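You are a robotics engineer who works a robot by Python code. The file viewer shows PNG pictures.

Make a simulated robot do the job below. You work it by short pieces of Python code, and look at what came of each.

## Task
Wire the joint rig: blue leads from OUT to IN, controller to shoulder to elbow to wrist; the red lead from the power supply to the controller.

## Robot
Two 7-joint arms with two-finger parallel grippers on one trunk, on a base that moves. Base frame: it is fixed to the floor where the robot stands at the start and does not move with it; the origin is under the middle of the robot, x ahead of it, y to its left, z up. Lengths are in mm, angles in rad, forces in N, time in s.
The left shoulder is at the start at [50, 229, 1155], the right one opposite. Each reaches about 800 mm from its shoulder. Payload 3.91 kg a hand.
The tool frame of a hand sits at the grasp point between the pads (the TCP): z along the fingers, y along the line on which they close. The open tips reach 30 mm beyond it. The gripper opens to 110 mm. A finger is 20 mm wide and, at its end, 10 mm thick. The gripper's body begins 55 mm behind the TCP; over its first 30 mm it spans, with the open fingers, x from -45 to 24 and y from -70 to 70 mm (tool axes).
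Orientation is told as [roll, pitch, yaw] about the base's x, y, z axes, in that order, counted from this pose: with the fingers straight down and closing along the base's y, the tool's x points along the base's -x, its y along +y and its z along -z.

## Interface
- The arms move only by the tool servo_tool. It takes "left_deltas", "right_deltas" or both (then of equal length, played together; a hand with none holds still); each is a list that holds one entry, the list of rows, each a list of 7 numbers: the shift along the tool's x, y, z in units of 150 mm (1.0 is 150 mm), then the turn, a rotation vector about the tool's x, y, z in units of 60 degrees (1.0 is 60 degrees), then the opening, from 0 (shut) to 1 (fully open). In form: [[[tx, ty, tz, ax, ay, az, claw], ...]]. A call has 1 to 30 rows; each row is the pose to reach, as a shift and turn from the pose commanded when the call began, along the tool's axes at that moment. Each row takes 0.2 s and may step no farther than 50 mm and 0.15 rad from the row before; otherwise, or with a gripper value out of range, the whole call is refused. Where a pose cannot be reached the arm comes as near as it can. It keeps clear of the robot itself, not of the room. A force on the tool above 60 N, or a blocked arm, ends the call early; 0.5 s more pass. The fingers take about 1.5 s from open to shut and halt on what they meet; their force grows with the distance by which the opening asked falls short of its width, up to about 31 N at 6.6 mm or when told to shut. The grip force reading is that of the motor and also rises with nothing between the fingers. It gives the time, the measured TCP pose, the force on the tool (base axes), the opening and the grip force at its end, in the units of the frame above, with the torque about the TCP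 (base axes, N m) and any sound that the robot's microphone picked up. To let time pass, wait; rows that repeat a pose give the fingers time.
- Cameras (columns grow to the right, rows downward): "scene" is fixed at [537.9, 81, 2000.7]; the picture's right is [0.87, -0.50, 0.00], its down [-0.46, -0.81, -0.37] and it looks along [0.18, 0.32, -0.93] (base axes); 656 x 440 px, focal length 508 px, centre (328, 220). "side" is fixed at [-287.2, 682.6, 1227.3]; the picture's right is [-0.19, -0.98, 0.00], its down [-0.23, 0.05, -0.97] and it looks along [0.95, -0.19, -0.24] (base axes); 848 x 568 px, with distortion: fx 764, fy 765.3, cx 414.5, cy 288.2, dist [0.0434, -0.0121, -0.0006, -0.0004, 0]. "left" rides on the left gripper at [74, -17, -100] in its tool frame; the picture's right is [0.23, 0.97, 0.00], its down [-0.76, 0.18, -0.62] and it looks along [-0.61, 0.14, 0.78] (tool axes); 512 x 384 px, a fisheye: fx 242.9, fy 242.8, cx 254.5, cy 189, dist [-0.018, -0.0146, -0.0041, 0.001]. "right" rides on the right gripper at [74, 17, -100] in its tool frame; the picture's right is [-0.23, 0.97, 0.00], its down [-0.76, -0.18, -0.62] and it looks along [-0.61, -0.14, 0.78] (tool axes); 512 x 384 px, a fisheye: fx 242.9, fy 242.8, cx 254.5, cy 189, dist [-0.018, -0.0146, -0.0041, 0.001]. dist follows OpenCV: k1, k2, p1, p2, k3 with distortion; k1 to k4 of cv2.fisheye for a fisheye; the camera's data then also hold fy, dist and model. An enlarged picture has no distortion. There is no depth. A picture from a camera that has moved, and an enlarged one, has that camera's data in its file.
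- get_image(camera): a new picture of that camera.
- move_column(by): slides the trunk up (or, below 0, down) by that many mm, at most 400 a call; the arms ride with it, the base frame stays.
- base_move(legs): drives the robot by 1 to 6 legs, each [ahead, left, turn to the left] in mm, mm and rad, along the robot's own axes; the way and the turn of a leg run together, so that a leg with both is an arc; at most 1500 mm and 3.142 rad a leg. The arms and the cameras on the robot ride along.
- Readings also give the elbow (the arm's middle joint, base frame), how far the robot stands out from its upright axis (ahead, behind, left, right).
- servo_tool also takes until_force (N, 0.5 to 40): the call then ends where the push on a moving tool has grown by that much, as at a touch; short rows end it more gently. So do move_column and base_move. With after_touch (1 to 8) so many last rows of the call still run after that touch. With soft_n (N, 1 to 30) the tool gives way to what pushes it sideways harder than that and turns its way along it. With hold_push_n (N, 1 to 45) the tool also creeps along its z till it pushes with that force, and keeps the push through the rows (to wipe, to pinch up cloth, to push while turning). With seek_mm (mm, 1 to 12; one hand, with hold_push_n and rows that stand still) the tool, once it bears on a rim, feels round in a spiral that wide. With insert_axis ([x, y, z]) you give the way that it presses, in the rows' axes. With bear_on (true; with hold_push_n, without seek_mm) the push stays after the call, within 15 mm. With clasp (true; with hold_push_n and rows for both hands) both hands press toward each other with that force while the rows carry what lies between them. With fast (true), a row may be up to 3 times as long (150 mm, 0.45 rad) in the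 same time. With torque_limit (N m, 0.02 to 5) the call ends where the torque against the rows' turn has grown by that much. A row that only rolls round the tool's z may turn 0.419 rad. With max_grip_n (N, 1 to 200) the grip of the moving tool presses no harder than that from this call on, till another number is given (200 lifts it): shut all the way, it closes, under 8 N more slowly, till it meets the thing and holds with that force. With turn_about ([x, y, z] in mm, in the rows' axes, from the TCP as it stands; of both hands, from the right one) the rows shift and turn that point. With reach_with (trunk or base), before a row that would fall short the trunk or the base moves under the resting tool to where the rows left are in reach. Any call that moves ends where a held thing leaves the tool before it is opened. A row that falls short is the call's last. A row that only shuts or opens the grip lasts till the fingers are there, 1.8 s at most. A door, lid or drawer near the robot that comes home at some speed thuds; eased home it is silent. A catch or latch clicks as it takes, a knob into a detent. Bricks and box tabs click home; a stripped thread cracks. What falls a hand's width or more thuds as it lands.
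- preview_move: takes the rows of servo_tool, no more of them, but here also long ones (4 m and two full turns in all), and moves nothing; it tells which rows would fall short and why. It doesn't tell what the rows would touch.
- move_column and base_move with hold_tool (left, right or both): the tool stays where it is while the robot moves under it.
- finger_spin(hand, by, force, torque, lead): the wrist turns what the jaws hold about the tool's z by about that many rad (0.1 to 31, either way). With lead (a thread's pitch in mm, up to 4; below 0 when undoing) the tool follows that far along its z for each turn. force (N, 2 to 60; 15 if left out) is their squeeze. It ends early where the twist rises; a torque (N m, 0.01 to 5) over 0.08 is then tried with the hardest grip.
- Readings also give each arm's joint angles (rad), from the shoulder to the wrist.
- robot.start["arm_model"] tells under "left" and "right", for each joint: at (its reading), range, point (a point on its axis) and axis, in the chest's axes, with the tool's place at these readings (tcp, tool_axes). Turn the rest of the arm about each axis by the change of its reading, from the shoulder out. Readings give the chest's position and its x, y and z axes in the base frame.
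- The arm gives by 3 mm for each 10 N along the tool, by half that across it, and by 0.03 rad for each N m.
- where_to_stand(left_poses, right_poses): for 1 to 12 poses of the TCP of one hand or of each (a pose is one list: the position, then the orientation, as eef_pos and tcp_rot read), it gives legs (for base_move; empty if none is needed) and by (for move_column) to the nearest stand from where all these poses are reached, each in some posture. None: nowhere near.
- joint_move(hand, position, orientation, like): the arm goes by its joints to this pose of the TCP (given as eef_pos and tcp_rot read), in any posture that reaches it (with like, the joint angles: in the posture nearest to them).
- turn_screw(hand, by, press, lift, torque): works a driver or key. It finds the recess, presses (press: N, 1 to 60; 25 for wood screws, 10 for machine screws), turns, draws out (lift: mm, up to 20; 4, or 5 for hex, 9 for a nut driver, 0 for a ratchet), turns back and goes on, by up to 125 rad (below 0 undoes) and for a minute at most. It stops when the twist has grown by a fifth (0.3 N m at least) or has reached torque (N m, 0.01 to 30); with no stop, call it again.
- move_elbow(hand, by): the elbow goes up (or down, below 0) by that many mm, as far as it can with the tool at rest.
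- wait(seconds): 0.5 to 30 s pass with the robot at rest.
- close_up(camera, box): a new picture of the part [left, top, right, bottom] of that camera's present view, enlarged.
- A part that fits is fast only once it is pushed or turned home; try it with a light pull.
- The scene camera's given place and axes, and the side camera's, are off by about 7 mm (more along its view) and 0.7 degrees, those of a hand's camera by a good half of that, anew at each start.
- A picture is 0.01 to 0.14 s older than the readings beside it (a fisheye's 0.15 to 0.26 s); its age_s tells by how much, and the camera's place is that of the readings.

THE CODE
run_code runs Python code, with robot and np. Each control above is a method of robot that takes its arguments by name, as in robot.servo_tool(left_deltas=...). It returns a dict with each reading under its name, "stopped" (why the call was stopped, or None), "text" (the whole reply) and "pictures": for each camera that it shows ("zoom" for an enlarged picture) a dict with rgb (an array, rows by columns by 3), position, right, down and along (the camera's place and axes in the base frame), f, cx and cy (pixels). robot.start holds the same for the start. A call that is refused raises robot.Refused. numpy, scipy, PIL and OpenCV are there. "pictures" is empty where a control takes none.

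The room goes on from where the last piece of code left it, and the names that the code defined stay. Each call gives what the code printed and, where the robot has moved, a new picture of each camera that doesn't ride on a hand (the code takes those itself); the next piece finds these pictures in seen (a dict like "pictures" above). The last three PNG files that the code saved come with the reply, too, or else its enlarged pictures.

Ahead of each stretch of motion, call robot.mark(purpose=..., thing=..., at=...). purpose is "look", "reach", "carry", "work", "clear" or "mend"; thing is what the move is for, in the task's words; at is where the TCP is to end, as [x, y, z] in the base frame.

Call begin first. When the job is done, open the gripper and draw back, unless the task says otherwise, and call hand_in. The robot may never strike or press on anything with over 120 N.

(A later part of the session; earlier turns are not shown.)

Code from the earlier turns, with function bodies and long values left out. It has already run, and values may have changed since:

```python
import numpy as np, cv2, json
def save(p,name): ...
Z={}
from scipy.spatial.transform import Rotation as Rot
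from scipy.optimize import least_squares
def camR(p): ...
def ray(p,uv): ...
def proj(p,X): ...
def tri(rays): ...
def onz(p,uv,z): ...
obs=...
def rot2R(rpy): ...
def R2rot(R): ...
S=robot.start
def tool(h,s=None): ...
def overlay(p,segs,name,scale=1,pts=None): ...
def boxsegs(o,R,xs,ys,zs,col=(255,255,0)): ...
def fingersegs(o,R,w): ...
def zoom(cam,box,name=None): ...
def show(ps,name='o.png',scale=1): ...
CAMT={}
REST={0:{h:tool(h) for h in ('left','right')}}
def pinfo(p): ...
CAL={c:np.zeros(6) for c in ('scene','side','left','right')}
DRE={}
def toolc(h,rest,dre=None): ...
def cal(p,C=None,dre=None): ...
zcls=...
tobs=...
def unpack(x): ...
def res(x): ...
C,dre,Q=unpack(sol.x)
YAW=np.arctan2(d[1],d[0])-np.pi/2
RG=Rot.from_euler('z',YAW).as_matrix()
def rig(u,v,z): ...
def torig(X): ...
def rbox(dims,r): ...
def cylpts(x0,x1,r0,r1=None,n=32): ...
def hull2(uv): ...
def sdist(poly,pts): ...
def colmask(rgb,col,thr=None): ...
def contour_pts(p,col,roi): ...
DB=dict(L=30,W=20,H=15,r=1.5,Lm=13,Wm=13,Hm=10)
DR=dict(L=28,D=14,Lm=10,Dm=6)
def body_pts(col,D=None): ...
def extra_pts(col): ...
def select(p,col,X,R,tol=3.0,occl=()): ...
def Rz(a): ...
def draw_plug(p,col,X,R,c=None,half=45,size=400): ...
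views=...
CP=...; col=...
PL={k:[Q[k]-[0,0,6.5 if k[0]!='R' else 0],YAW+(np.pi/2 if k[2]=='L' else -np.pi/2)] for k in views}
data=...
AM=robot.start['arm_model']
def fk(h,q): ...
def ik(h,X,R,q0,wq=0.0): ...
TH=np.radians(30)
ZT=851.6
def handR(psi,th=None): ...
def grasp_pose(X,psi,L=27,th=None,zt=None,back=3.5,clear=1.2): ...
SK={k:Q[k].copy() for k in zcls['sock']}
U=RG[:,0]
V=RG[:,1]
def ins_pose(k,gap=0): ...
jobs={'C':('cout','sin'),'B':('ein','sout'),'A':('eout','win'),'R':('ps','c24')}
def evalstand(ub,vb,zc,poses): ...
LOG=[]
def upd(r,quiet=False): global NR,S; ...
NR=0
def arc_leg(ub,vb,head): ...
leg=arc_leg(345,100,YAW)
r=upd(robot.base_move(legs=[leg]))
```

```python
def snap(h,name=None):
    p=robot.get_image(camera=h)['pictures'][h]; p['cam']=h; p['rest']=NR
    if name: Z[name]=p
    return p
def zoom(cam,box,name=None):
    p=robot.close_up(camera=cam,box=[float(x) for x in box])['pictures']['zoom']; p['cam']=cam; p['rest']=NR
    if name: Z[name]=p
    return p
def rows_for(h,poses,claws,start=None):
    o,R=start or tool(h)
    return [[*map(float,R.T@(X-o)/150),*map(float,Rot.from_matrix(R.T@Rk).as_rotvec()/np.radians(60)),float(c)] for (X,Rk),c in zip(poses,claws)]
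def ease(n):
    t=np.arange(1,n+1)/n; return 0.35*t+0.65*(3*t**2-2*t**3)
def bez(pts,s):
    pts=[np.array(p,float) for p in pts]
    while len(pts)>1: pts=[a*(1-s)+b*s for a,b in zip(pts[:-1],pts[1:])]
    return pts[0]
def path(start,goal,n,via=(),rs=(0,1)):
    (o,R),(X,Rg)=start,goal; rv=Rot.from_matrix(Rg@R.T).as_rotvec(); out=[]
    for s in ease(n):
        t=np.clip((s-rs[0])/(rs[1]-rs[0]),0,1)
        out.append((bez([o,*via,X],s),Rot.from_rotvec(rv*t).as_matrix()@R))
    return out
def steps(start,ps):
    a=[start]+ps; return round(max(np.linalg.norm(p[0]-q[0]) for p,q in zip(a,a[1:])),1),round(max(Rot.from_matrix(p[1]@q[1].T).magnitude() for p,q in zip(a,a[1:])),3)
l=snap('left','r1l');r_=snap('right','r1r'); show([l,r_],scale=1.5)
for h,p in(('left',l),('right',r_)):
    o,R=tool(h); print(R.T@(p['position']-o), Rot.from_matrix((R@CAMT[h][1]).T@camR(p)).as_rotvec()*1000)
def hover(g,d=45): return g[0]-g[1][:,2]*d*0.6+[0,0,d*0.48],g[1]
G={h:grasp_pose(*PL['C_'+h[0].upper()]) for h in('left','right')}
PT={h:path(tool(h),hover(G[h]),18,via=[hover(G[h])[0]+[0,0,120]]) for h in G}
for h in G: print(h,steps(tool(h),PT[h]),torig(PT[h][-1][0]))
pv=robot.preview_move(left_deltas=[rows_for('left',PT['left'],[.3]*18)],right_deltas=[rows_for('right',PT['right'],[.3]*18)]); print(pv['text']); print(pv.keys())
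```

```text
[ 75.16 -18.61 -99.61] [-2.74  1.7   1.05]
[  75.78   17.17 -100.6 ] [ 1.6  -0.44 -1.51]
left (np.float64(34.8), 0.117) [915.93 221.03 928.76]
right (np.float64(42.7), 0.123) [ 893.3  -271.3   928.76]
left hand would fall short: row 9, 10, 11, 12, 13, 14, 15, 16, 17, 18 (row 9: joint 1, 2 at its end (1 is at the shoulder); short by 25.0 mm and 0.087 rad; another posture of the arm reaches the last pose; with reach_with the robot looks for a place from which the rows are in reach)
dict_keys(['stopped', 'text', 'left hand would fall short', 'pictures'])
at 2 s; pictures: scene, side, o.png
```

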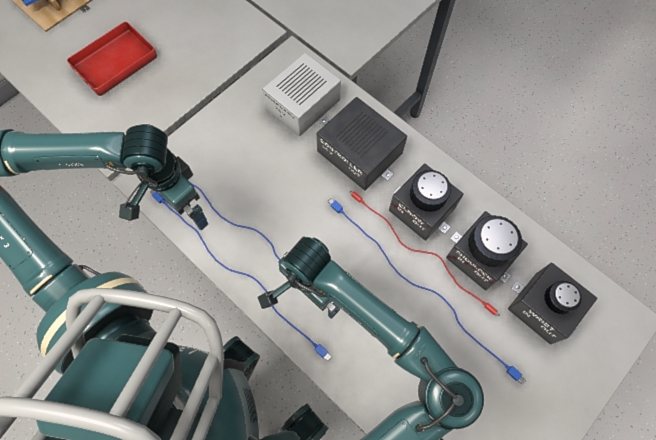

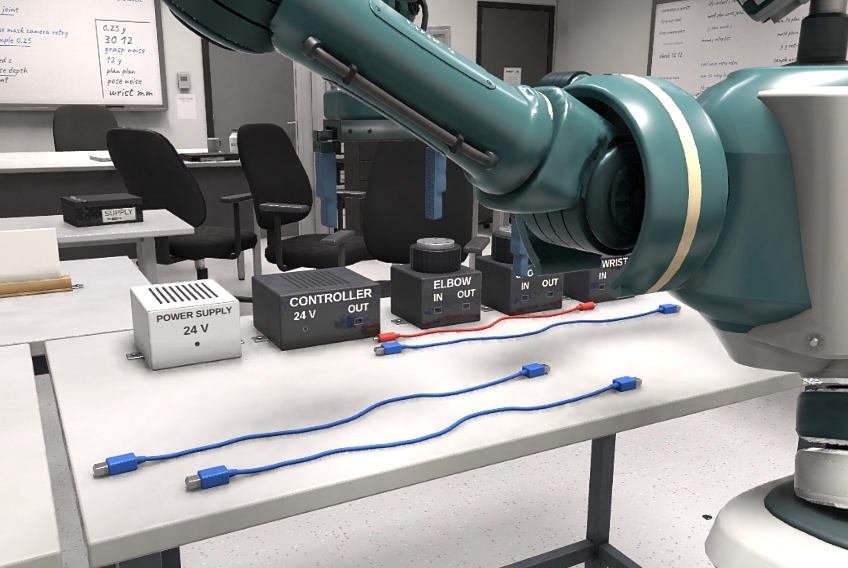

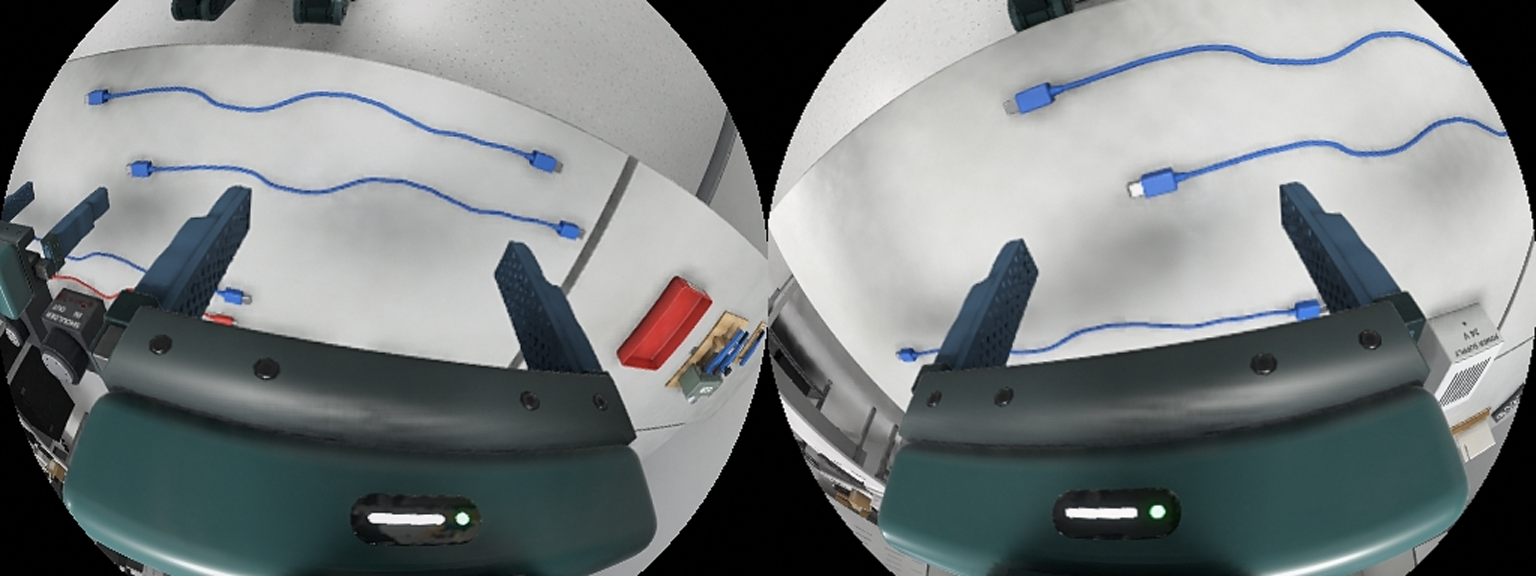

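```python
BASEP={c:pinfo(robot.start['pictures'][c]) for c in ('scene','side','left','right')}
def full(cam): return cal(dict(BASEP[cam],cam=cam,rest=NR))
def zoom_at(cam,X,half=35,name=None):
    p=full(cam); uv=proj(p,X); d=np.linalg.norm(X-p['position']); W,H={'scene':(656,440),'side':(848,568)}.get(cam,(512,384))
    hw=max(half/d*p['f'],W/12.5 if cam in('scene','side') else 30); hh=hw*H/W if cam in('scene','side') else hw
    b=[max(uv[0]-hw,0),max(uv[1]-hh,0),min(uv[0]+hw,W),min(uv[1]+hh,H)]
    return zoom(cam,b,name)
def grip_occl(h,rest,w):
    o,R=toolc(h,rest); f=lambda xs,ys,zs:o+np.array([[x,y,z] for x in xs for y in ys for z in zs])@R.T
    return [f((-11,11),(w/2-.5,w/2+11),(-55,31)),f((-11,11),(-w/2-11,-w/2+.5),(-55,31)),f((-11,11),(w/2,w/2+16),(-55,5)),f((-11,11),(-w/2-16,-w/2),(-55,5))]
def fit_view(p,c,X,R,occl=(),tols=(4,2,1),depth=False):
    X=X.copy(); d=X-p['position']; d/=np.linalg.norm(d); e1=np.cross(d,[0,0.3,1.]);e1/=np.linalg.norm(e1);e2=np.cross(d,e1); B=body_pts(c)@R.T
    for tol in tols:
        pts=select(p,c,X,R,tol,occl)
        if len(pts)<25: return None
        s=least_squares(lambda x:np.r_[sdist(hull2(proj(p,X+x[0]*e1+x[1]*e2+B)),pts)],[0,0],loss='soft_l1')
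        X=X+s.x[0]*e1+s.x[1]*e2
    return X,pts,np.sqrt((s.fun**2).mean())
OB=[]  # picture, point, pixel, sigma px
for k,o in obs.items():
    if k in views: continue
    for n,uv in o: OB.append((n,k,np.array(uv,float),1.0 if k in zcls['sock'] else 3.0))
WP={k:Q[k].copy() for k in obs if k not in views}
for k in views:
    WP[k]=PL[k][0].copy(); WP[k][2]-=0.3
def add_plug(n,k,occl=(),tols=(4,2,1)):
    p=cal(Z[n]); f=fit_view(p,col(k),WP[k],Rz(PL[k][1]),occl,tols)
    if f is None: print('no fit',n,k); return np.zeros((300,300,3),np.uint8)
    mmpx=np.linalg.norm(f[0]-p['position'])/p['f']
    OB[:]=[o for o in OB if (o[0],o[1])!=(n,k)]; OB.append((n,k,proj(p,f[0]),max(1.0,0.25/mmpx)))
    print(n,k,'shift',torig(f[0]-WP[k]),'rms',round(f[2],2),len(f[1]))
    return draw_plug(p,col(k),f[0],Rz(PL[k][1]),f[1],half=32,size=300)
for k in views:
    for n in views[k]: add_plug(n,k)
ims=[]
for h,ks in(('left',['A_L','B_L','A_R','B_R','C_L']),('right',['A_R','B_R','C_L','C_R'])):
    row=[]
    for k in ks:
        n=f'{NR}{h}{k}'; zoom_at(h,WP[k],35,n); row.append(add_plug(n,k))
    ims.append(np.hstack(row+[np.zeros_like(row[0])]*(5-len(row))))
show([np.vstack(ims)])
zoom_at('left',(SK['sin']+SK['sout'])/2,60,'1l_sh'); zoom_at('right',SK['ps'],60,'1r_ps'); show([Z['1l_sh'],Z['1r_ps']],'o2.png')
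```

```text
d_p1 A_L shift [ 0.11 -0.07  0.24] rms 1.32 333
e_p1 A_L shift [-0.09  2.29  1.32] rms 0.6 113
hl_AL A_L shift [0.82 1.23 2.01] rms 0.62 111
d_p1 B_L shift [ 0.11 -0.08  0.25] rms 1.25 332
e_p1 B_L shift [-0.3   2.1   1.31] rms 0.82 119
hl_AL B_L shift [0.9  1.18 2.46] rms 0.57 103
d_p2 A_R shift [-0.06 -0.17  0.19] rms 1.3 218
e_p2 A_R shift [-0.73  2.15  0.14] rms 0.23 110
hl_AR A_R shift [0.45 0.36 0.26] rms 0.59 229
d_p2 B_R shift [ 0.08 -0.05  0.25] rms 1.21 212
e_p2 B_R shift [0.01 1.45 0.24] rms 0.53 108
d_p4 C_L shift [ 0.05 -0.08  0.25] rms 0.91 228
e_ct C_L shift [0.11 0.59 0.2 ] rms 0.43 119
d_p3 C_R shift [-0.01 -0.12  0.29] rms 0.92 170
e_wr C_R shift [0.13 0.13 0.02] rms 0.44 110
d_p4 R_L shift [-0.05 -0.35  0.34] rms 0.98 213
e_ct R_L shift [0.08 0.47 0.16] rms 0.34 119
d_p3 R_R shift [-0.01 -0.11  0.24] rms 1.42 173
e_sh R_R shift [0.13 0.08 0.04] rms 0.31 136
1leftA_L A_L shift [-0.22  0.66  0.32] rms 0.45 242
1leftB_L B_L shift [-0.16  0.82  0.56] rms 0.47 211
1leftA_R A_R shift [-2.1  -1.05  0.51] rms 0.39 67
1leftB_R B_R shift [-1.13 -0.54 -0.15] rms 0.35 178
1leftC_L C_L shift [ 0.21 -1.16  0.61] rms 0.21 229
1rightA_R A_R shift [-2.21  0.14 -0.22] rms 1.14 341
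1rightB_R B_R shift [-1.54 -0.56 -0.62] rms 1.03 408
1rightC_L C_L shift [-0.3  -1.31 -0.86] rms 0.77 277
1rightC_R C_R shift [-2.25 -0.97 -0.69] rms 0.65 133
at 2 s; pictures: o.png, o2.png
```

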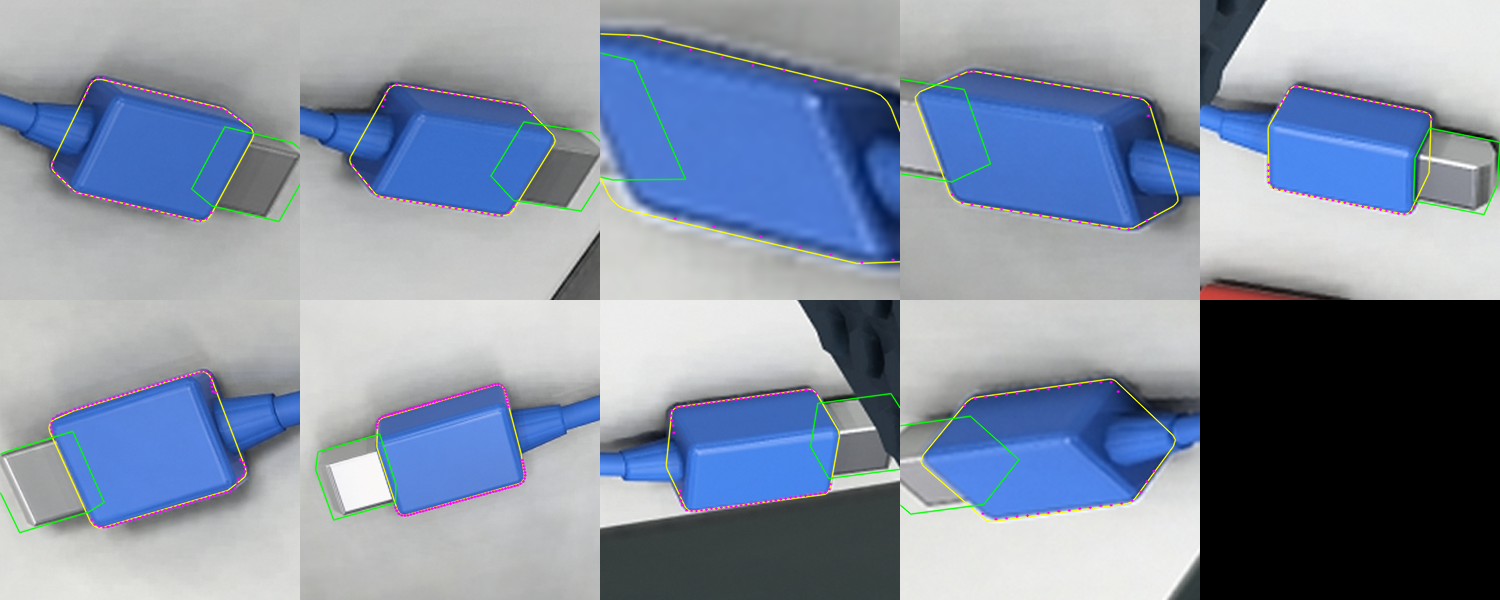

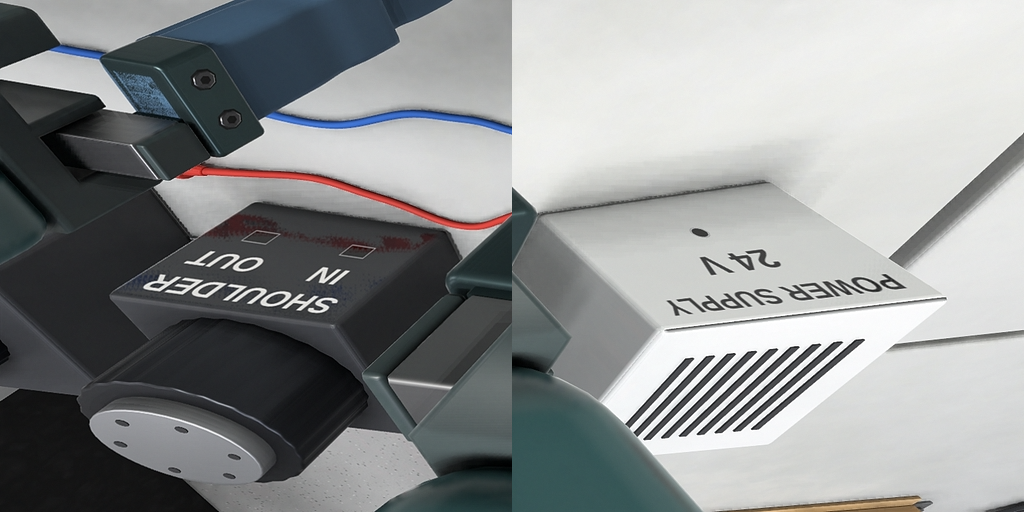

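```python
from scipy.sparse import lil_matrix
OB+= [('1l_sh','sout',np.array([261,237.]),1.0),('1l_sh','sin',np.array([357.5,251.5]),1.0),('1r_ps','ps',np.array([188.5,232.]),1.0)]
TOB=[(n,h,np.array(X,float),np.array(uv,float),8. if n=='g4' else 4.) for n,h,X,uv in tobs]
zcls['plug']=['A_L','A_R','B_L','B_R','C_L','C_R','R_L','R_R']
EXTRA=[]   # callables (C,dre,Q)->list
def local_ray(p,uv): return camR(p).T@ray(p,uv)[1]
def run_ba(verbose=True):
    pn=sorted({o[1] for o in OB}); cams=list(CAL)
    rk=sorted({(Z[o[0]]['rest'],Z[o[0]]['cam']) for o in OB if Z[o[0]]['cam'] in('left','right')}|{(Z[t[0]]['rest'],t[1]) for t in TOB})
    ri={k:i for i,k in enumerate(rk)}; nr=len(rk)
    TO=np.array([REST[r][h][0] for r,h in rk]); TR=np.array([REST[r][h][1] for r,h in rk])
    allo=[(n,uv,sg) for n,k,uv,sg in OB]+[(n,uv,sg) for n,h,X,uv,sg in TOB]
    ci=np.array([cams.index(Z[n]['cam']) for n,_,_ in allo]); hand=ci>=2
    rI=np.array([ri.get((Z[n]['rest'],Z[n]['cam']),0) for n,_,_ in allo])
    lr=np.array([local_ray(Z[n],uv) for n,uv,_ in allo]); lr/=np.linalg.norm(lr,axis=1)[:,None]
    e1=np.cross(lr,[0,1,0.]);e1/=np.linalg.norm(e1,axis=1)[:,None];e2=np.cross(lr,e1)
    wgt=np.array([1/np.hypot(sg/Z[n]['f']*l[2]**1.5,0.0002) for (n,_,sg),l in zip(allo,lr)])
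    pI=np.array([pn.index(o[1]) for o in OB]); tI=np.array([ri[Z[t[0]]['rest'],t[1]] for t in TOB]); tX=np.array([t[2] for t in TOB])
    cp0=np.array([BASEP['scene']['position'],BASEP['side']['position'],CAMT['left'][0],CAMT['right'][0]]); cR0=np.array([camR(BASEP['scene']),camR(BASEP['side']),CAMT['left'][1],CAMT['right'][1]])
    psd=np.array([[5,5,5,8,8,8]]*2+[[2.5,2.5,2.5,4.5,4.5,4.5]]*2); rsd=np.array([.5,.5,.5,1.2,1.2,1.2])
    zi={k:[pn.index(n) for n in v if n in pn] for k,v in zcls.items()}
    def f(x):
        Cc=x[:24].reshape(4,6); D=x[24:24+6*nr].reshape(nr,6); X=x[24+6*nr:].reshape(-1,3)
        to=TO+D[:,:3]; tR=Rot.from_rotvec(D[:,3:]/1000).as_matrix()@TR
        cp=(cp0+Cc[:,:3])[ci]; cR=(cR0@Rot.from_rotvec(Cc[:,3:]/1000).as_matrix())[ci]
        cp=np.where(hand[:,None],to[rI]+np.einsum('nij,nj->ni',tR[rI],cp),cp); cR=np.where(hand[:,None,None],tR[rI]@cR,cR)
        W=np.r_[X[pI],to[tI]+np.einsum('nij,nj->ni',tR[tI],tX)]
        d=np.einsum('nji,nj->ni',cR,W-cp); d/=np.linalg.norm(d,axis=1)[:,None]
        r=[(d*e1).sum(1)*wgt,(d*e2).sum(1)*wgt,(Cc/psd).ravel(),(D/rsd).ravel()]
        for k,i in zi.items(): r.append((X[i,2]-X[i,2].mean())/{'sock':.1,'plug':.2}.get(k,.7))
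        us=X[zi['sock']]; A=np.c_[np.ones(len(us)),us@V]; uu=us@U; r.append((uu-A@np.linalg.lstsq(A,uu,rcond=None)[0])/0.15)
        for e in EXTRA: r.append(np.atleast_1d(e(dict(zip(pn,X)),to,tR,ri)))
        r.append((X-X0).ravel()/100)
        return np.concatenate(r)
    X0=np.array([WP[k] for k in pn])
    x0=np.r_[np.concatenate([CAL[c] for c in cams]),np.concatenate([DRE.get(k,np.zeros(6)) for k in rk]),X0.ravel()]
    s=least_squares(f,x0,loss='soft_l1',f_scale=2,max_nfev=25)
    x=s.x
    for i,c in enumerate(cams): CAL[c]=x[6*i:6*i+6]
    for k,i in ri.items(): DRE[k]=x[24+6*i:30+6*i]
    for k,X in zip(pn,x[24+6*nr:].reshape(-1,3)): WP[k]=X
    sd=np.sqrt(np.diag(np.linalg.inv(s.jac.T@s.jac))); n=len(allo); e=np.hypot(s.fun[:n],s.fun[n:2*n])
    global BASD; BASD=dict(zip(pn,sd[24+6*nr:].reshape(-1,3)))
    if verbose:
        for i,c in enumerate(cams): print(c,CAL[c],'sd',sd[6*i:6*i+6])
        for k in rk[-6:]: print(k,DRE[k])
    print('ba rms',np.sqrt((e**2).mean()).round(2),'worst',[(allo[i][0],OB[i][1] if i<len(OB) else 'tool',e[i].round(1)) for i in np.argsort(-e)[:4]])
def pw(ks):
    for k in ks: print(k,torig(WP[k]),BASD.get(k))
run_ba(); pw(zcls['plug']+zcls['sock']+zcls['bot'])
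```

```text
scene [-9.01  4.51 -0.81  5.24  9.57  1.64] sd [3.11 2.76 2.58 2.95 2.21 1.64]
side [-1.59  1.86 -1.77  0.42  1.13 -3.67] sd [1.62 1.59 0.94 0.97 1.63 0.77]
left [-0.38  0.39  0.64  4.27 -2.7   1.69] sd [0.43 0.36 0.52 1.8  1.5  1.5 ]
right [ 0.33 -0.17 -0.18 -3.36 -1.7  -1.44] sd [0.44 0.36 0.59 2.46 1.47 1.42]
(0, 'left') [-0.07 -0.31 -0.05 -0.93  0.23 -0.27]
(0, 'right') [ 0.06 -0.06  0.05  0.12 -0.19 -0.37]
(1, 'left') [ 0.21 -0.02 -0.17  0.49  0.2   0.07]
(1, 'right') [-0.12  0.33  0.2  -0.24 -0.07  0.37]
ba rms 0.5 worst [('1leftA_R', 'A_R', np.float64(1.5)), ('f_left1', 'tool', np.float64(1.3)), ('e_ps', 'ps_tl', np.float64(1.1)), ('f_left0', 'tool', np.float64(1.0))]
A_L [633.85 584.83 859.14] [0.76 0.96 0.86]
A_R [639.35  36.87 859.11] [0.71 0.55 0.85]
B_L [706.71 660.91 859.17] [0.88 1.17 0.87]
B_R [736.57 113.8  859.08] [0.74 0.54 0.86]
C_L [916.16 246.65 859.06] [1.01 0.74 0.87]
C_R [ 890.75 -300.93  859.07] [1.55 1.3  0.87]
R_L [969.27 228.8  859.11] [1.18 0.87 0.88]
R_R [ 970.31 -180.81  859.18] [1.51 1.13 0.88]
ps [996.51 517.7  883.33] [1.17 1.19 0.94]
c24 [996.5  353.83 883.31] [1.13 0.99 0.94]
cout [996.48 264.54 883.31] [1.14 0.92 0.94]
ein [996.48 118.48 883.31] [1.2  0.89 0.94]
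eout [996.48  62.7  883.31] [1.24 0.91 0.94]
sin [996.47 -60.26 883.3 ] [1.36 0.99 0.94]
sout [ 996.47 -116.1   883.33] [1.42 1.05 0.94]
win [ 996.46 -239.08  883.32] [1.59 1.25 0.94]
wout [ 996.45 -294.66  883.32] [1.67 1.34 0.94]
ct_bl [998.85 391.53 852.18] [1.63 1.22 1.18]
el_bl [999.25 148.39 852.33] [1.76 1.13 1.21]
el_br [999.66  31.87 852.14] [1.8  1.19 1.22]
wr_br [ 998.83 -325.58  852.24] [2.3  1.71 1.24]
at 2 s; pictures: none, as the robot has not moved
```

```python
ZT=852.2
def chest(s=None):
    s=s or S; return np.array(s['chest position']),np.array(s['chest axes']).T
co,cR=chest()
Xi,Ri=rig(790,330,1070),handR(YAW+np.radians(50),np.radians(18))
q0=np.array(S['left_joint angles'])
qn,e,m=ik('left',cR.T@(Xi-co),cR.T@Ri,np.array([1.4,0.9,-1.8,1.7,-1.7,1.5,-1.2])); print(qn,e,m)
for s in np.linspace(0,1,9):
    o,R,pts=fk('left',q0+(qn-q0)*s); print(torig(co+cR@o),np.degrees(R2rot(R)),torig(co+cR@pts[3]))
```

```text
[ 2.12  0.79 -1.93  1.94 -1.49  1.6  -1.2 ] 0.0012398652943271698 0.4116452806744588
[ 633.15  397.9  1132.4 ] [-0.03  0.01  0.07] [ 412.12  601.14 1305.11]
[ 641.33  432.85 1121.5 ] [-7.83 -1.19 16.15] [ 385.29  623.04 1257.85]
[ 654.32  445.55 1100.02] [-15.09   1.92  27.39] [ 384.24  636.15 1206.75]
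[ 674.97  434.85 1076.71] [-19.43   6.76  33.72] [ 407.73  639.92 1163.61]
[ 700.03  405.73 1058.95] [-20.01  10.5   36.68] [ 449.47  634.41 1138.5 ]
[ 724.31  368.35 1049.24] [-16.91  10.94  38.43] [ 499.52  620.24 1137.66]
[ 745.64  335.63 1046.57] [-11.12   6.64  40.67] [ 546.43  598.48 1162.4 ]
[ 766.47  320.01 1051.35] [-4.62 -3.06 44.25] [ 579.49  570.5  1209.15]
[ 790.03  330.01 1069.99] [  0.02 -17.96  49.92] [ 590.7   537.71 1270.37]
at 2 s; pictures: none, as the robot has not moved
```

```python
qn,e,m=ik('left',cR.T@(Xi-co),cR.T@Ri,np.array([1.6,0.8,-1.9,1.9,-1.8,1.5,-1.1]),wq=3); print(qn,e,m)
def fl(x): return [float(t) for t in x]
G={h:grasp_pose(WP['C_'+h[0].upper()],PL['C_'+h[0].upper()][1]) for h in('left','right')}
robot.mark(purpose='reach',thing='blue lead (controller to shoulder)',at=fl(G['left'][0]))
r=upd(robot.joint_move(hand='left',position=fl(Xi),orientation=fl(R2rot(Ri)),like=fl(qn)))
n=16
PT={h:path(tool(h),hover(G[h]),n,via=[hover(G[h])[0]+[0,0,100]]) for h in G}
for h in G: print(h,steps(tool(h),PT[h]),torig(PT[h][-1][0]))
pv=robot.preview_move(left_deltas=[rows_for('left',PT['left'],[.3]*n)],right_deltas=[rows_for('right',PT['right'],[.3]*n)]); print(pv['text'])
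```

```text
[ 1.94  0.82 -1.71  1.94 -1.58  1.73 -1.19] 0.01858791890309288 0.2785717024237242
t 6.8 stopped: None
left rig [ 790.79  330.76 1070.7 ] deg [  0.   -17.93  49.93] F [ 0.57  0.14 -0.1 ] T [0. 0. 0.] w 109.9 0.1 q [ 1.92  0.82 -1.68  1.95 -1.59  1.74 -1.19]
right rig [ 694.91  116.36 1039.4 ] deg [0.   0.   0.02] F [ 0.47 -0.87  0.  ] T [ 0.06  0.   -0.02] w 110.0 0.1 q [ 1.68  0.25 -1.44  1.87 -1.42  1.68 -1.5 ]
left (np.float64(20.1), 0.057) [914.98 219.52 929.36]
right (np.float64(48.4), 0.138) [ 891.86 -273.79  929.36]
every row is in reach
at 7 s; pictures: scene, side
```

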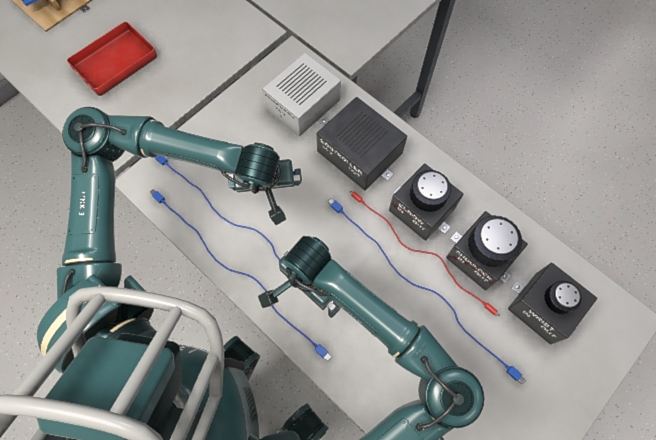

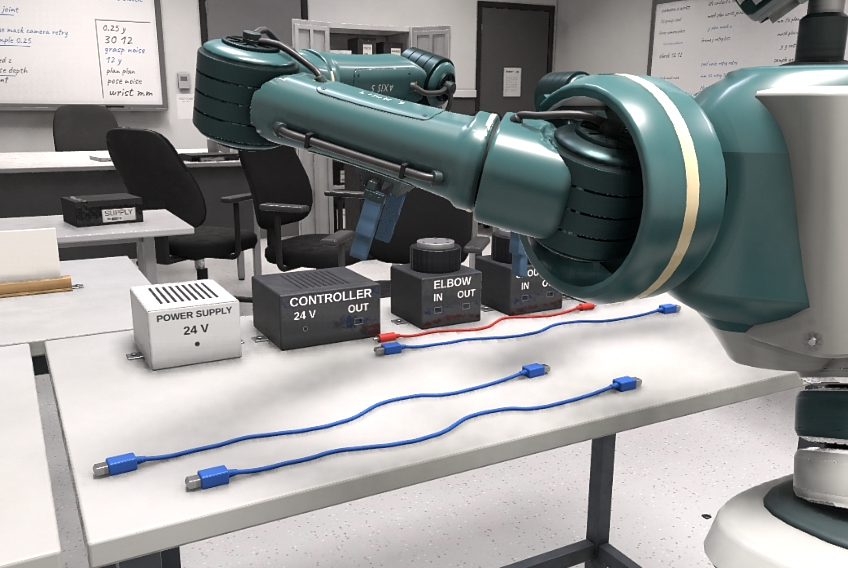

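```python
from scipy.ndimage import map_coordinates, gaussian_filter
from scipy.optimize import minimize
SD=dict(w=14.0,h=10.5,r=3.9)
Zv=np.array([0,0,1.])
def sock_curve(k,D=None,n=80):
    D=D or SD
    if k in('ps','c24'):
        a=np.linspace(0,2*np.pi,n,endpoint=False); nn=np.c_[np.cos(a),np.sin(a)]; return nn*D['r'],nn
    t=np.linspace(-.85,.85,n//4); o=np.ones_like(t)
    pts=np.r_[np.c_[t,o],np.c_[t,-o],np.c_[o,t],np.c_[-o,t]]*[D['w']/2,D['h']/2]; nn=np.repeat([[0,1],[0,-1],[1,0],[-1,0]],n//4,0)
    return pts,nn
def fit_sock(p,k,X,rng=3.0,occl=(),free=False):
    g=p['rgb'].astype(float).min(2); g=gaussian_filter(g,0.8); B=np.array([V,Zv])
    def sample(q):
        uv=proj(p,X+q@B); return map_coordinates(g,[uv[:,1],uv[:,0]],order=1,mode='nearest'),uv
    def score(x,D=None,keep=None):
        pts,nn=sock_curve(k,D); q=pts+x[:2]
        if k=='ps':
            q=pts*(1-0.55/np.linalg.norm(pts[0]))+x[:2]; s=sample(q+nn*0.35)[0]-sample(q-nn*0.35)[0]
        else: s=sample(q)[0]-np.maximum(sample(q+nn*0.9)[0],sample(q-nn*0.9)[0])
        s=np.sign(s)*np.sqrt(np.abs(s)+4)-2*np.sign(s)
        return (s if keep is None else s[keep]).mean()
    pts,nn=sock_curve(k); uv=sample(pts)[1]; keep=np.ones(len(pts),bool); mmpx=np.linalg.norm(X-p['position'])/p['f']
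    for E in occl: keep&=sdist(hull2(proj(p,E)),uv)>1.0/mmpx
    if keep.sum()<12: return None
    gr=np.arange(-rng,rng+.01,0.3); best=max(((score(np.array([a,b]),None,keep),a,b) for a in gr for b in gr))
    if free:
        s=minimize(lambda x:-score(x,dict(w=x[2],h=x[3],r=x[2]),keep),[best[1],best[2],SD['r'] if k in('ps','c24') else SD['w'],SD['h']],method='Nelder-Mead',options=dict(initial_simplex=np.array([best[1],best[2],SD['r'] if k in('ps','c24') else SD['w'],SD['h']])+np.r_[np.zeros((1,4)),np.eye(4)*.4])); return s.x,-s.fun
    s=minimize(lambda x:-score(x,None,keep),best[1:],method='Nelder-Mead',options=dict(initial_simplex=np.array(best[1:])+np.r_[np.zeros((1,2)),np.eye(2)*.15],xatol=.01))
    return X+s.x@B,-s.fun,keep.mean()
for n,k in(('d_ct','cout'),('d_el','ein'),('d_el','eout'),('d_sw','sin'),('d_sw','win'),('d_ct','c24'),('d_ps','ps')): print(k,fit_sock(cal(Z[n]),k,WP[k],1.0,free=True))
l=snap('left','r2l'); show([l],scale=2)
o,R=tool('left'); print(R.T@(l['position']-o), Rot.from_matrix((R@CAMT['left'][1]).T@camR(l)).as_rotvec()*1000)
for k in WP: 
    if k in zcls['sock']+zcls['plug']: print(k,proj(full('left'),WP[k])*2)
```

```text
cout (array([ 0.03,  0.21, 13.58,  9.79]), np.float64(8.45594882842171))
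ein (array([ 0.13,  0.17, 13.58,  9.79]), np.float64(8.089459346201176))
eout (array([ 0.31,  0.16, 13.61,  9.84]), np.float64(7.65307965969946))
sin (array([ 0.05,  0.2 , 13.65,  9.79]), np.float64(7.733627432456922))
win (array([ 0.12,  0.17, 13.72,  9.84]), np.float64(7.277590827897791))
c24 (array([ 0.04,  0.22,  3.56, 11.09]), np.float64(7.8277106914236))
ps (array([-0.05,  0.25,  3.76, 10.84]), np.float64(8.697294056056574))
[ 74.97 -17.02 -99.41] [-3.44  1.07  0.18]
ps [422.   361.89]
c24 [300.68 244.32]
cout [223.11 165.44]
ein [111.54  43.46]
eout [82.01  7.72]
sin [ 44.51 -44.72]
sout [ 36.91 -58.76]
win [ 31.43 -76.74]
wout [ 31.61 -81.35]
A_L [817.17 291.58]
B_L [750.67 357.26]
A_R [ 530.41 -274.86]
B_R [ 434.43 -212.44]
C_L [295.21  69.9 ]
C_R [ 109.08 -152.95]
R_L [230.64  96.02]
R_R [ 62.45 -98.94]
at 7 s; pictures: o.png
```

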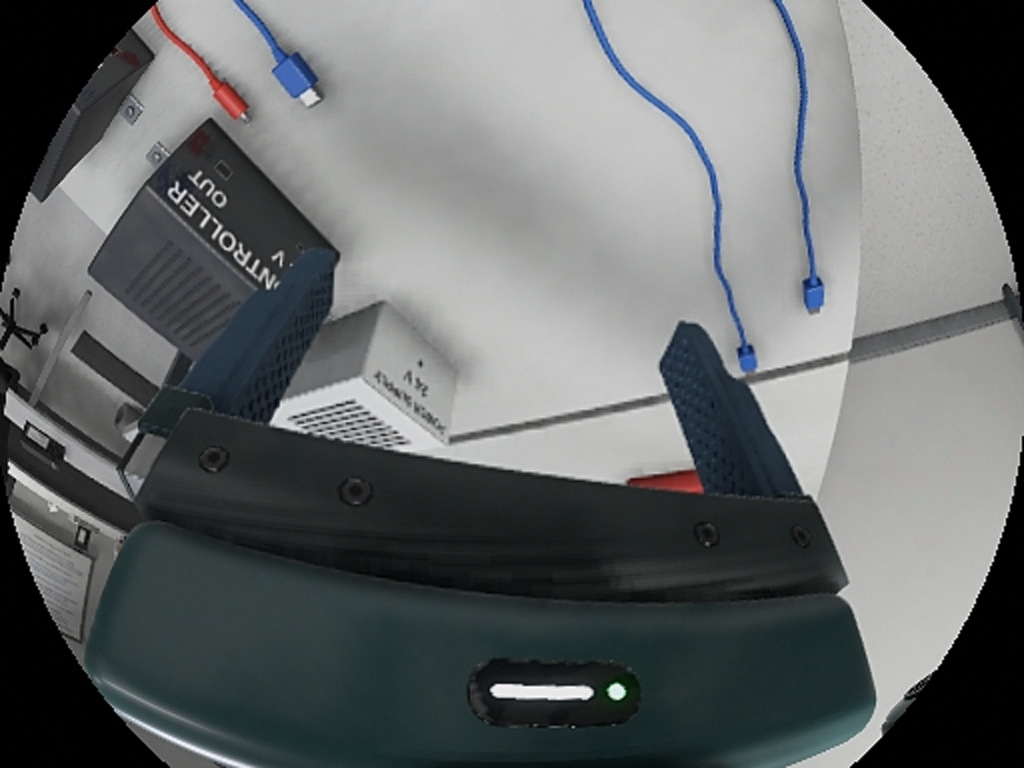

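```python
SD.update(w=13.62,h=9.8,r=3.6)
def draw_sock(p,k,X,half=14,size=300):
    mmpx=np.linalg.norm(X-p['position'])/p['f']; uv=proj(p,X); s=size/(2*half/mmpx)
    M=np.array([[s,0,size/2-s*uv[0]],[0,s,size/2-s*uv[1]]]); im=cv2.warpAffine(p['rgb'],M,(size,size),flags=cv2.INTER_CUBIC)
    for q in proj(p,X+sock_curve(k,n=40)[0]@np.array([V,Zv])): cv2.circle(im,tuple(int(t) for t in np.round((q*s+M[:,2])*16)),14,(255,0,255),-1,cv2.LINE_AA,4)
    return im
def add_sock(n,k,rng=3.0,occl=(),quiet=False):
    p=cal(Z[n]); f=fit_sock(p,k,WP[k],rng,occl)
    if f is None or f[1]<1.5: print('no fit',n,k,f and f[1:]); return draw_sock(p,k,WP[k])//2
    mmpx=np.linalg.norm(f[0]-p['position'])/p['f']
    OB[:]=[o for o in OB if (o[0],o[1])!=(n,k)]; OB.append((n,k,proj(p,f[0]),max(0.6,0.1/mmpx)))
    if not quiet: print(n,k,'shift',torig(f[0]-WP[k]),'score',round(f[1],1),f[2])
    return draw_sock(p,k,f[0])
for n,k,_,_ in list(OB):
    if k in zcls['sock']: add_sock(n,k,1.5,quiet=True)
row=[]
for k in ('cout','c24','ps'):
    n=f'{NR}left{k}'; zoom_at('left',WP[k],30,n); row.append(add_sock(n,k,occl=grip_occl('left',NR,110)))
for k in ('C_L','R_L','A_L'):
    n=f'{NR}left{k}'; zoom_at('left',WP[k],35,n); row.append(add_plug(n,k))
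show(row); run_ba(); pw(['C_L','C_R','cout','sin'])
G={h:grasp_pose(WP['C_'+h[0].upper()],PL['C_'+h[0].upper()][1]) for h in('left','right')}
n=17
PT={h:path(tool(h),hover(G[h]),n,via=[hover(G[h])[0]+[0,0,100]]) for h in G}
CMD={}
def go(PT,claw,quiet=False,**kw):
    a={}
    for h,ps in PT.items():
        c=claw[h] if isinstance(claw,dict) else claw
        c=[c]*len(ps) if np.isscalar(c) else c
        a[h+'_deltas']=[rows_for(h,ps,c,start=CMD.get(h))]
    r=robot.servo_tool(**a,**kw)
    upd(r,quiet)
    for h,ps in PT.items():
        if r['stopped'] or any(k in kw for k in('hold_push_n','soft_n')): CMD.pop(h,None)
        else: CMD[h]=ps[-1]
    return r
def cmd(h): return CMD.get(h) or tool(h)
r=go(PT,list(np.linspace(1,.29,n)))
for h in G: print(h,torig(tool(h)[0]-CMD[h][0]))
```

```text
2leftcout cout shift [0.   2.23 2.89] score 7.1 1.0
2leftc24 c24 shift [-0.    1.37  3.  ] score 7.2 0.475
2leftps ps shift [-0.   -1.01  3.14] score 6.5 1.0
2leftC_L C_L shift [1.94 2.38 1.25] rms 0.36 213
2leftR_L R_L shift [1.89 2.48 1.41] rms 0.41 214
2leftA_L A_L shift [2.02 1.54 1.12] rms 1.53 58
scene [-8.78  3.57  1.93  6.08  9.42  0.94] sd [2.91 2.5  2.3  2.66 2.05 1.52]
side [-4.    2.76 -1.37  0.65  0.19 -3.69] sd [1.46 1.42 0.91 0.89 1.52 0.68]
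left [ 0.09  0.3   0.17  3.71 -1.64  0.97] sd [0.38 0.35 0.49 1.45 1.39 1.3 ]
right [ 0.39 -0.21  0.05 -4.93 -0.9  -1.81] sd [0.42 0.35 0.58 2.28 1.35 1.32]
(0, 'left') [-0.07 -0.29 -0.05 -1.15  0.33 -0.26]
(0, 'right') [ 0.06 -0.05  0.02  0.13 -0.05 -0.38]
(1, 'left') [ 0.45  0.53  0.01  1.41 -0.22  0.63]
(1, 'right') [ 0.17  0.69  0.31 -0.12 -0.34  0.49]
(2, 'left') [-0.52 -1.2  -0.3  -0.61  0.12 -0.45]
ba rms 0.55 worst [('f_left1', 'tool', np.float64(1.6)), ('1leftA_R', 'A_R', np.float64(1.4)), ('2leftps', 'ps', np.float64(1.2)), ('f_left0', 'tool', np.float64(1.1))]
C_L [917.95 247.6  858.56] [0.76 0.69 0.75]
C_R [ 892.77 -301.73  858.58] [1.4  1.17 0.75]
cout [998.54 265.74 883.  ] [0.86 0.81 0.8 ]
sin [998.67 -60.19 883.01] [1.13 0.9  0.8 ]
t 10.5 stopped: None
left rig [916.95 220.28 928.3 ] deg [ -0.29 -30.02  87.86] F [ 0.08 -0.76 -0.3 ] T [-0.01 -0.02  0.02] w 32.3 0.1 q [ 1.6   0.06 -1.88  0.93 -1.73  1.72 -0.75]
right rig [ 893.77 -274.61  927.9 ] deg [ -0.17 -29.91 -92.16] F [-1.31 -0.86 -0.6 ] T [-0.02  0.03  0.  ] w 32.4 0.1 q [ 1.53  0.74 -1.71  1.3  -1.98  1.7  -0.96]
   left joints allow a turn about the tool's z of [2.094, -3.84]
   right joints allow a turn about the tool's z of [4.189, -2.094]
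left [ 0.18 -0.19 -1.06]
right [-0.11 -0.02 -1.46]
at 11 s; pictures: scene, side, o.png
```

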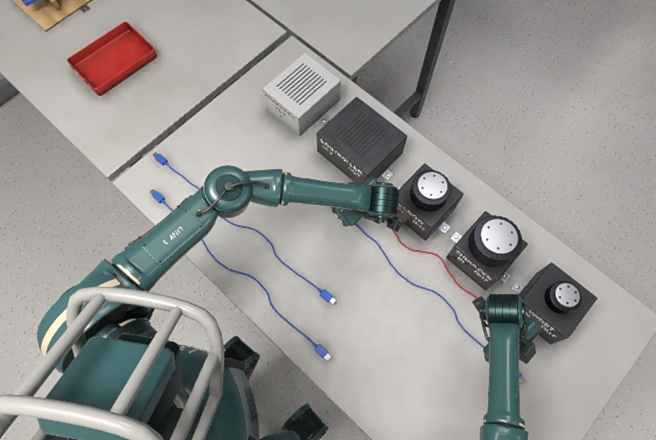

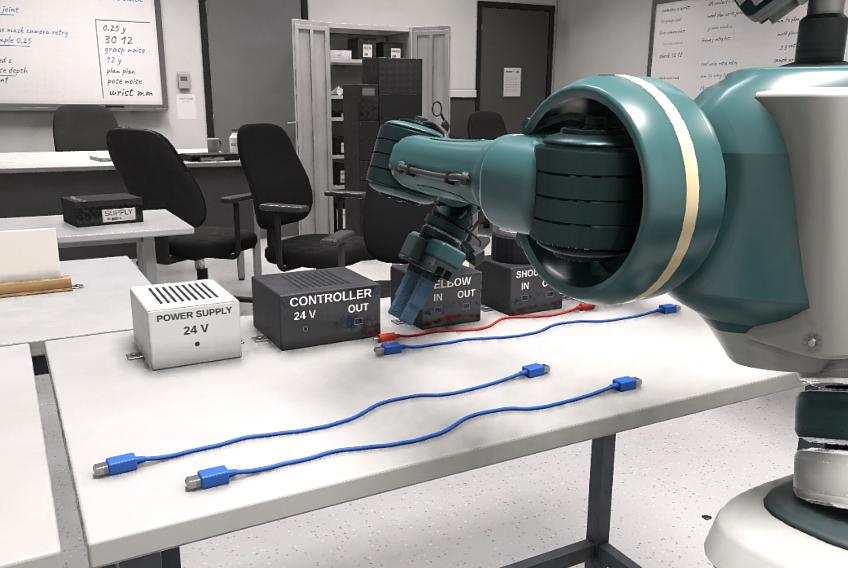

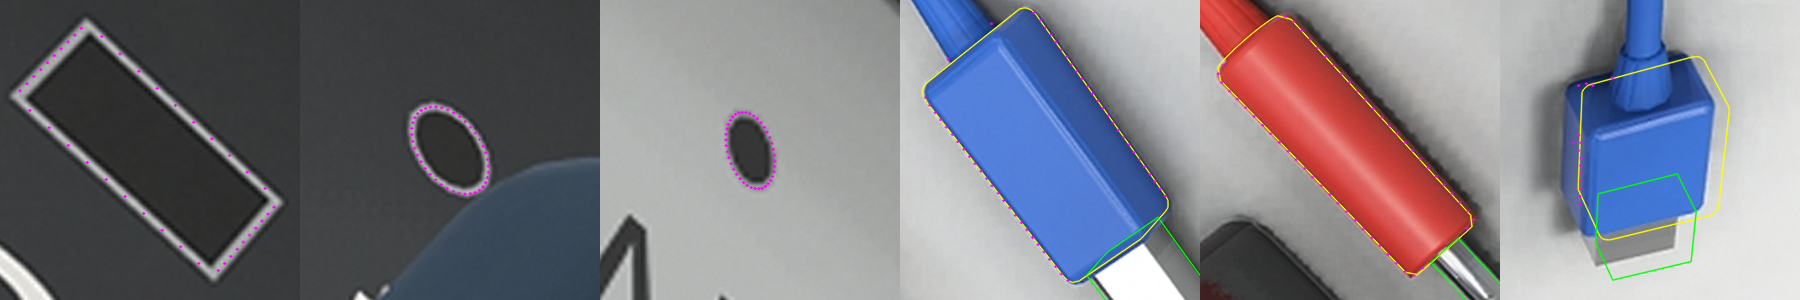

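```python
OB[:]=[o for o in OB if o[0]!='2leftA_L']
im=add_plug('2leftA_L','A_L',tols=(6,4,2,1))
l=snap('left');r_=snap('right'); show([l,r_],'o2.png',scale=1.5)
for h,p in(('left',l),('right',r_)):
    o,R=tool(h); print(R.T@(p['position']-o), Rot.from_matrix((R@CAMT[h][1]).T@camR(p)).as_rotvec()*1000)
row=[]
for h,k in(('left','C_L'),('right','C_R')):
    n=f'{NR}{h}{k}'; zoom_at(h,(WP[k]+tool(h)[0]+tool(h)[1][:,2]*30)/2,32,n)
    add_plug(n,k,occl=grip_occl(h,NR,32.3)); p=cal(Z[n]); 
    row.append(overlay(p,fingersegs(*tool(h),32.3)+boxsegs(WP[k],Rz(PL[k][1]),(-13.5,13.5),(-8.5,8.5),(-6.8,6.8),(255,0,0)),None,scale=1.5))
show(row)
show([im,zoom_at('side',WP['C_L']+[0,0,30],60,'3side')],'o3.png')
```

```text
2leftA_L A_L shift [ 1.49 -0.21 -0.79] rms 0.83 115
[  74.46  -16.15 -101.04] [-1.69  2.01 -0.62]
[ 74.08  15.31 -99.42] [0.72 1.26 0.52]
3leftC_L C_L shift [ 1.44 -0.74 -1.01] rms 0.86 409
3rightC_R C_R shift [ 0.67 -0.06 -0.05] rms 0.89 407
at 11 s; pictures: o2.png, o.png, o3.png
```

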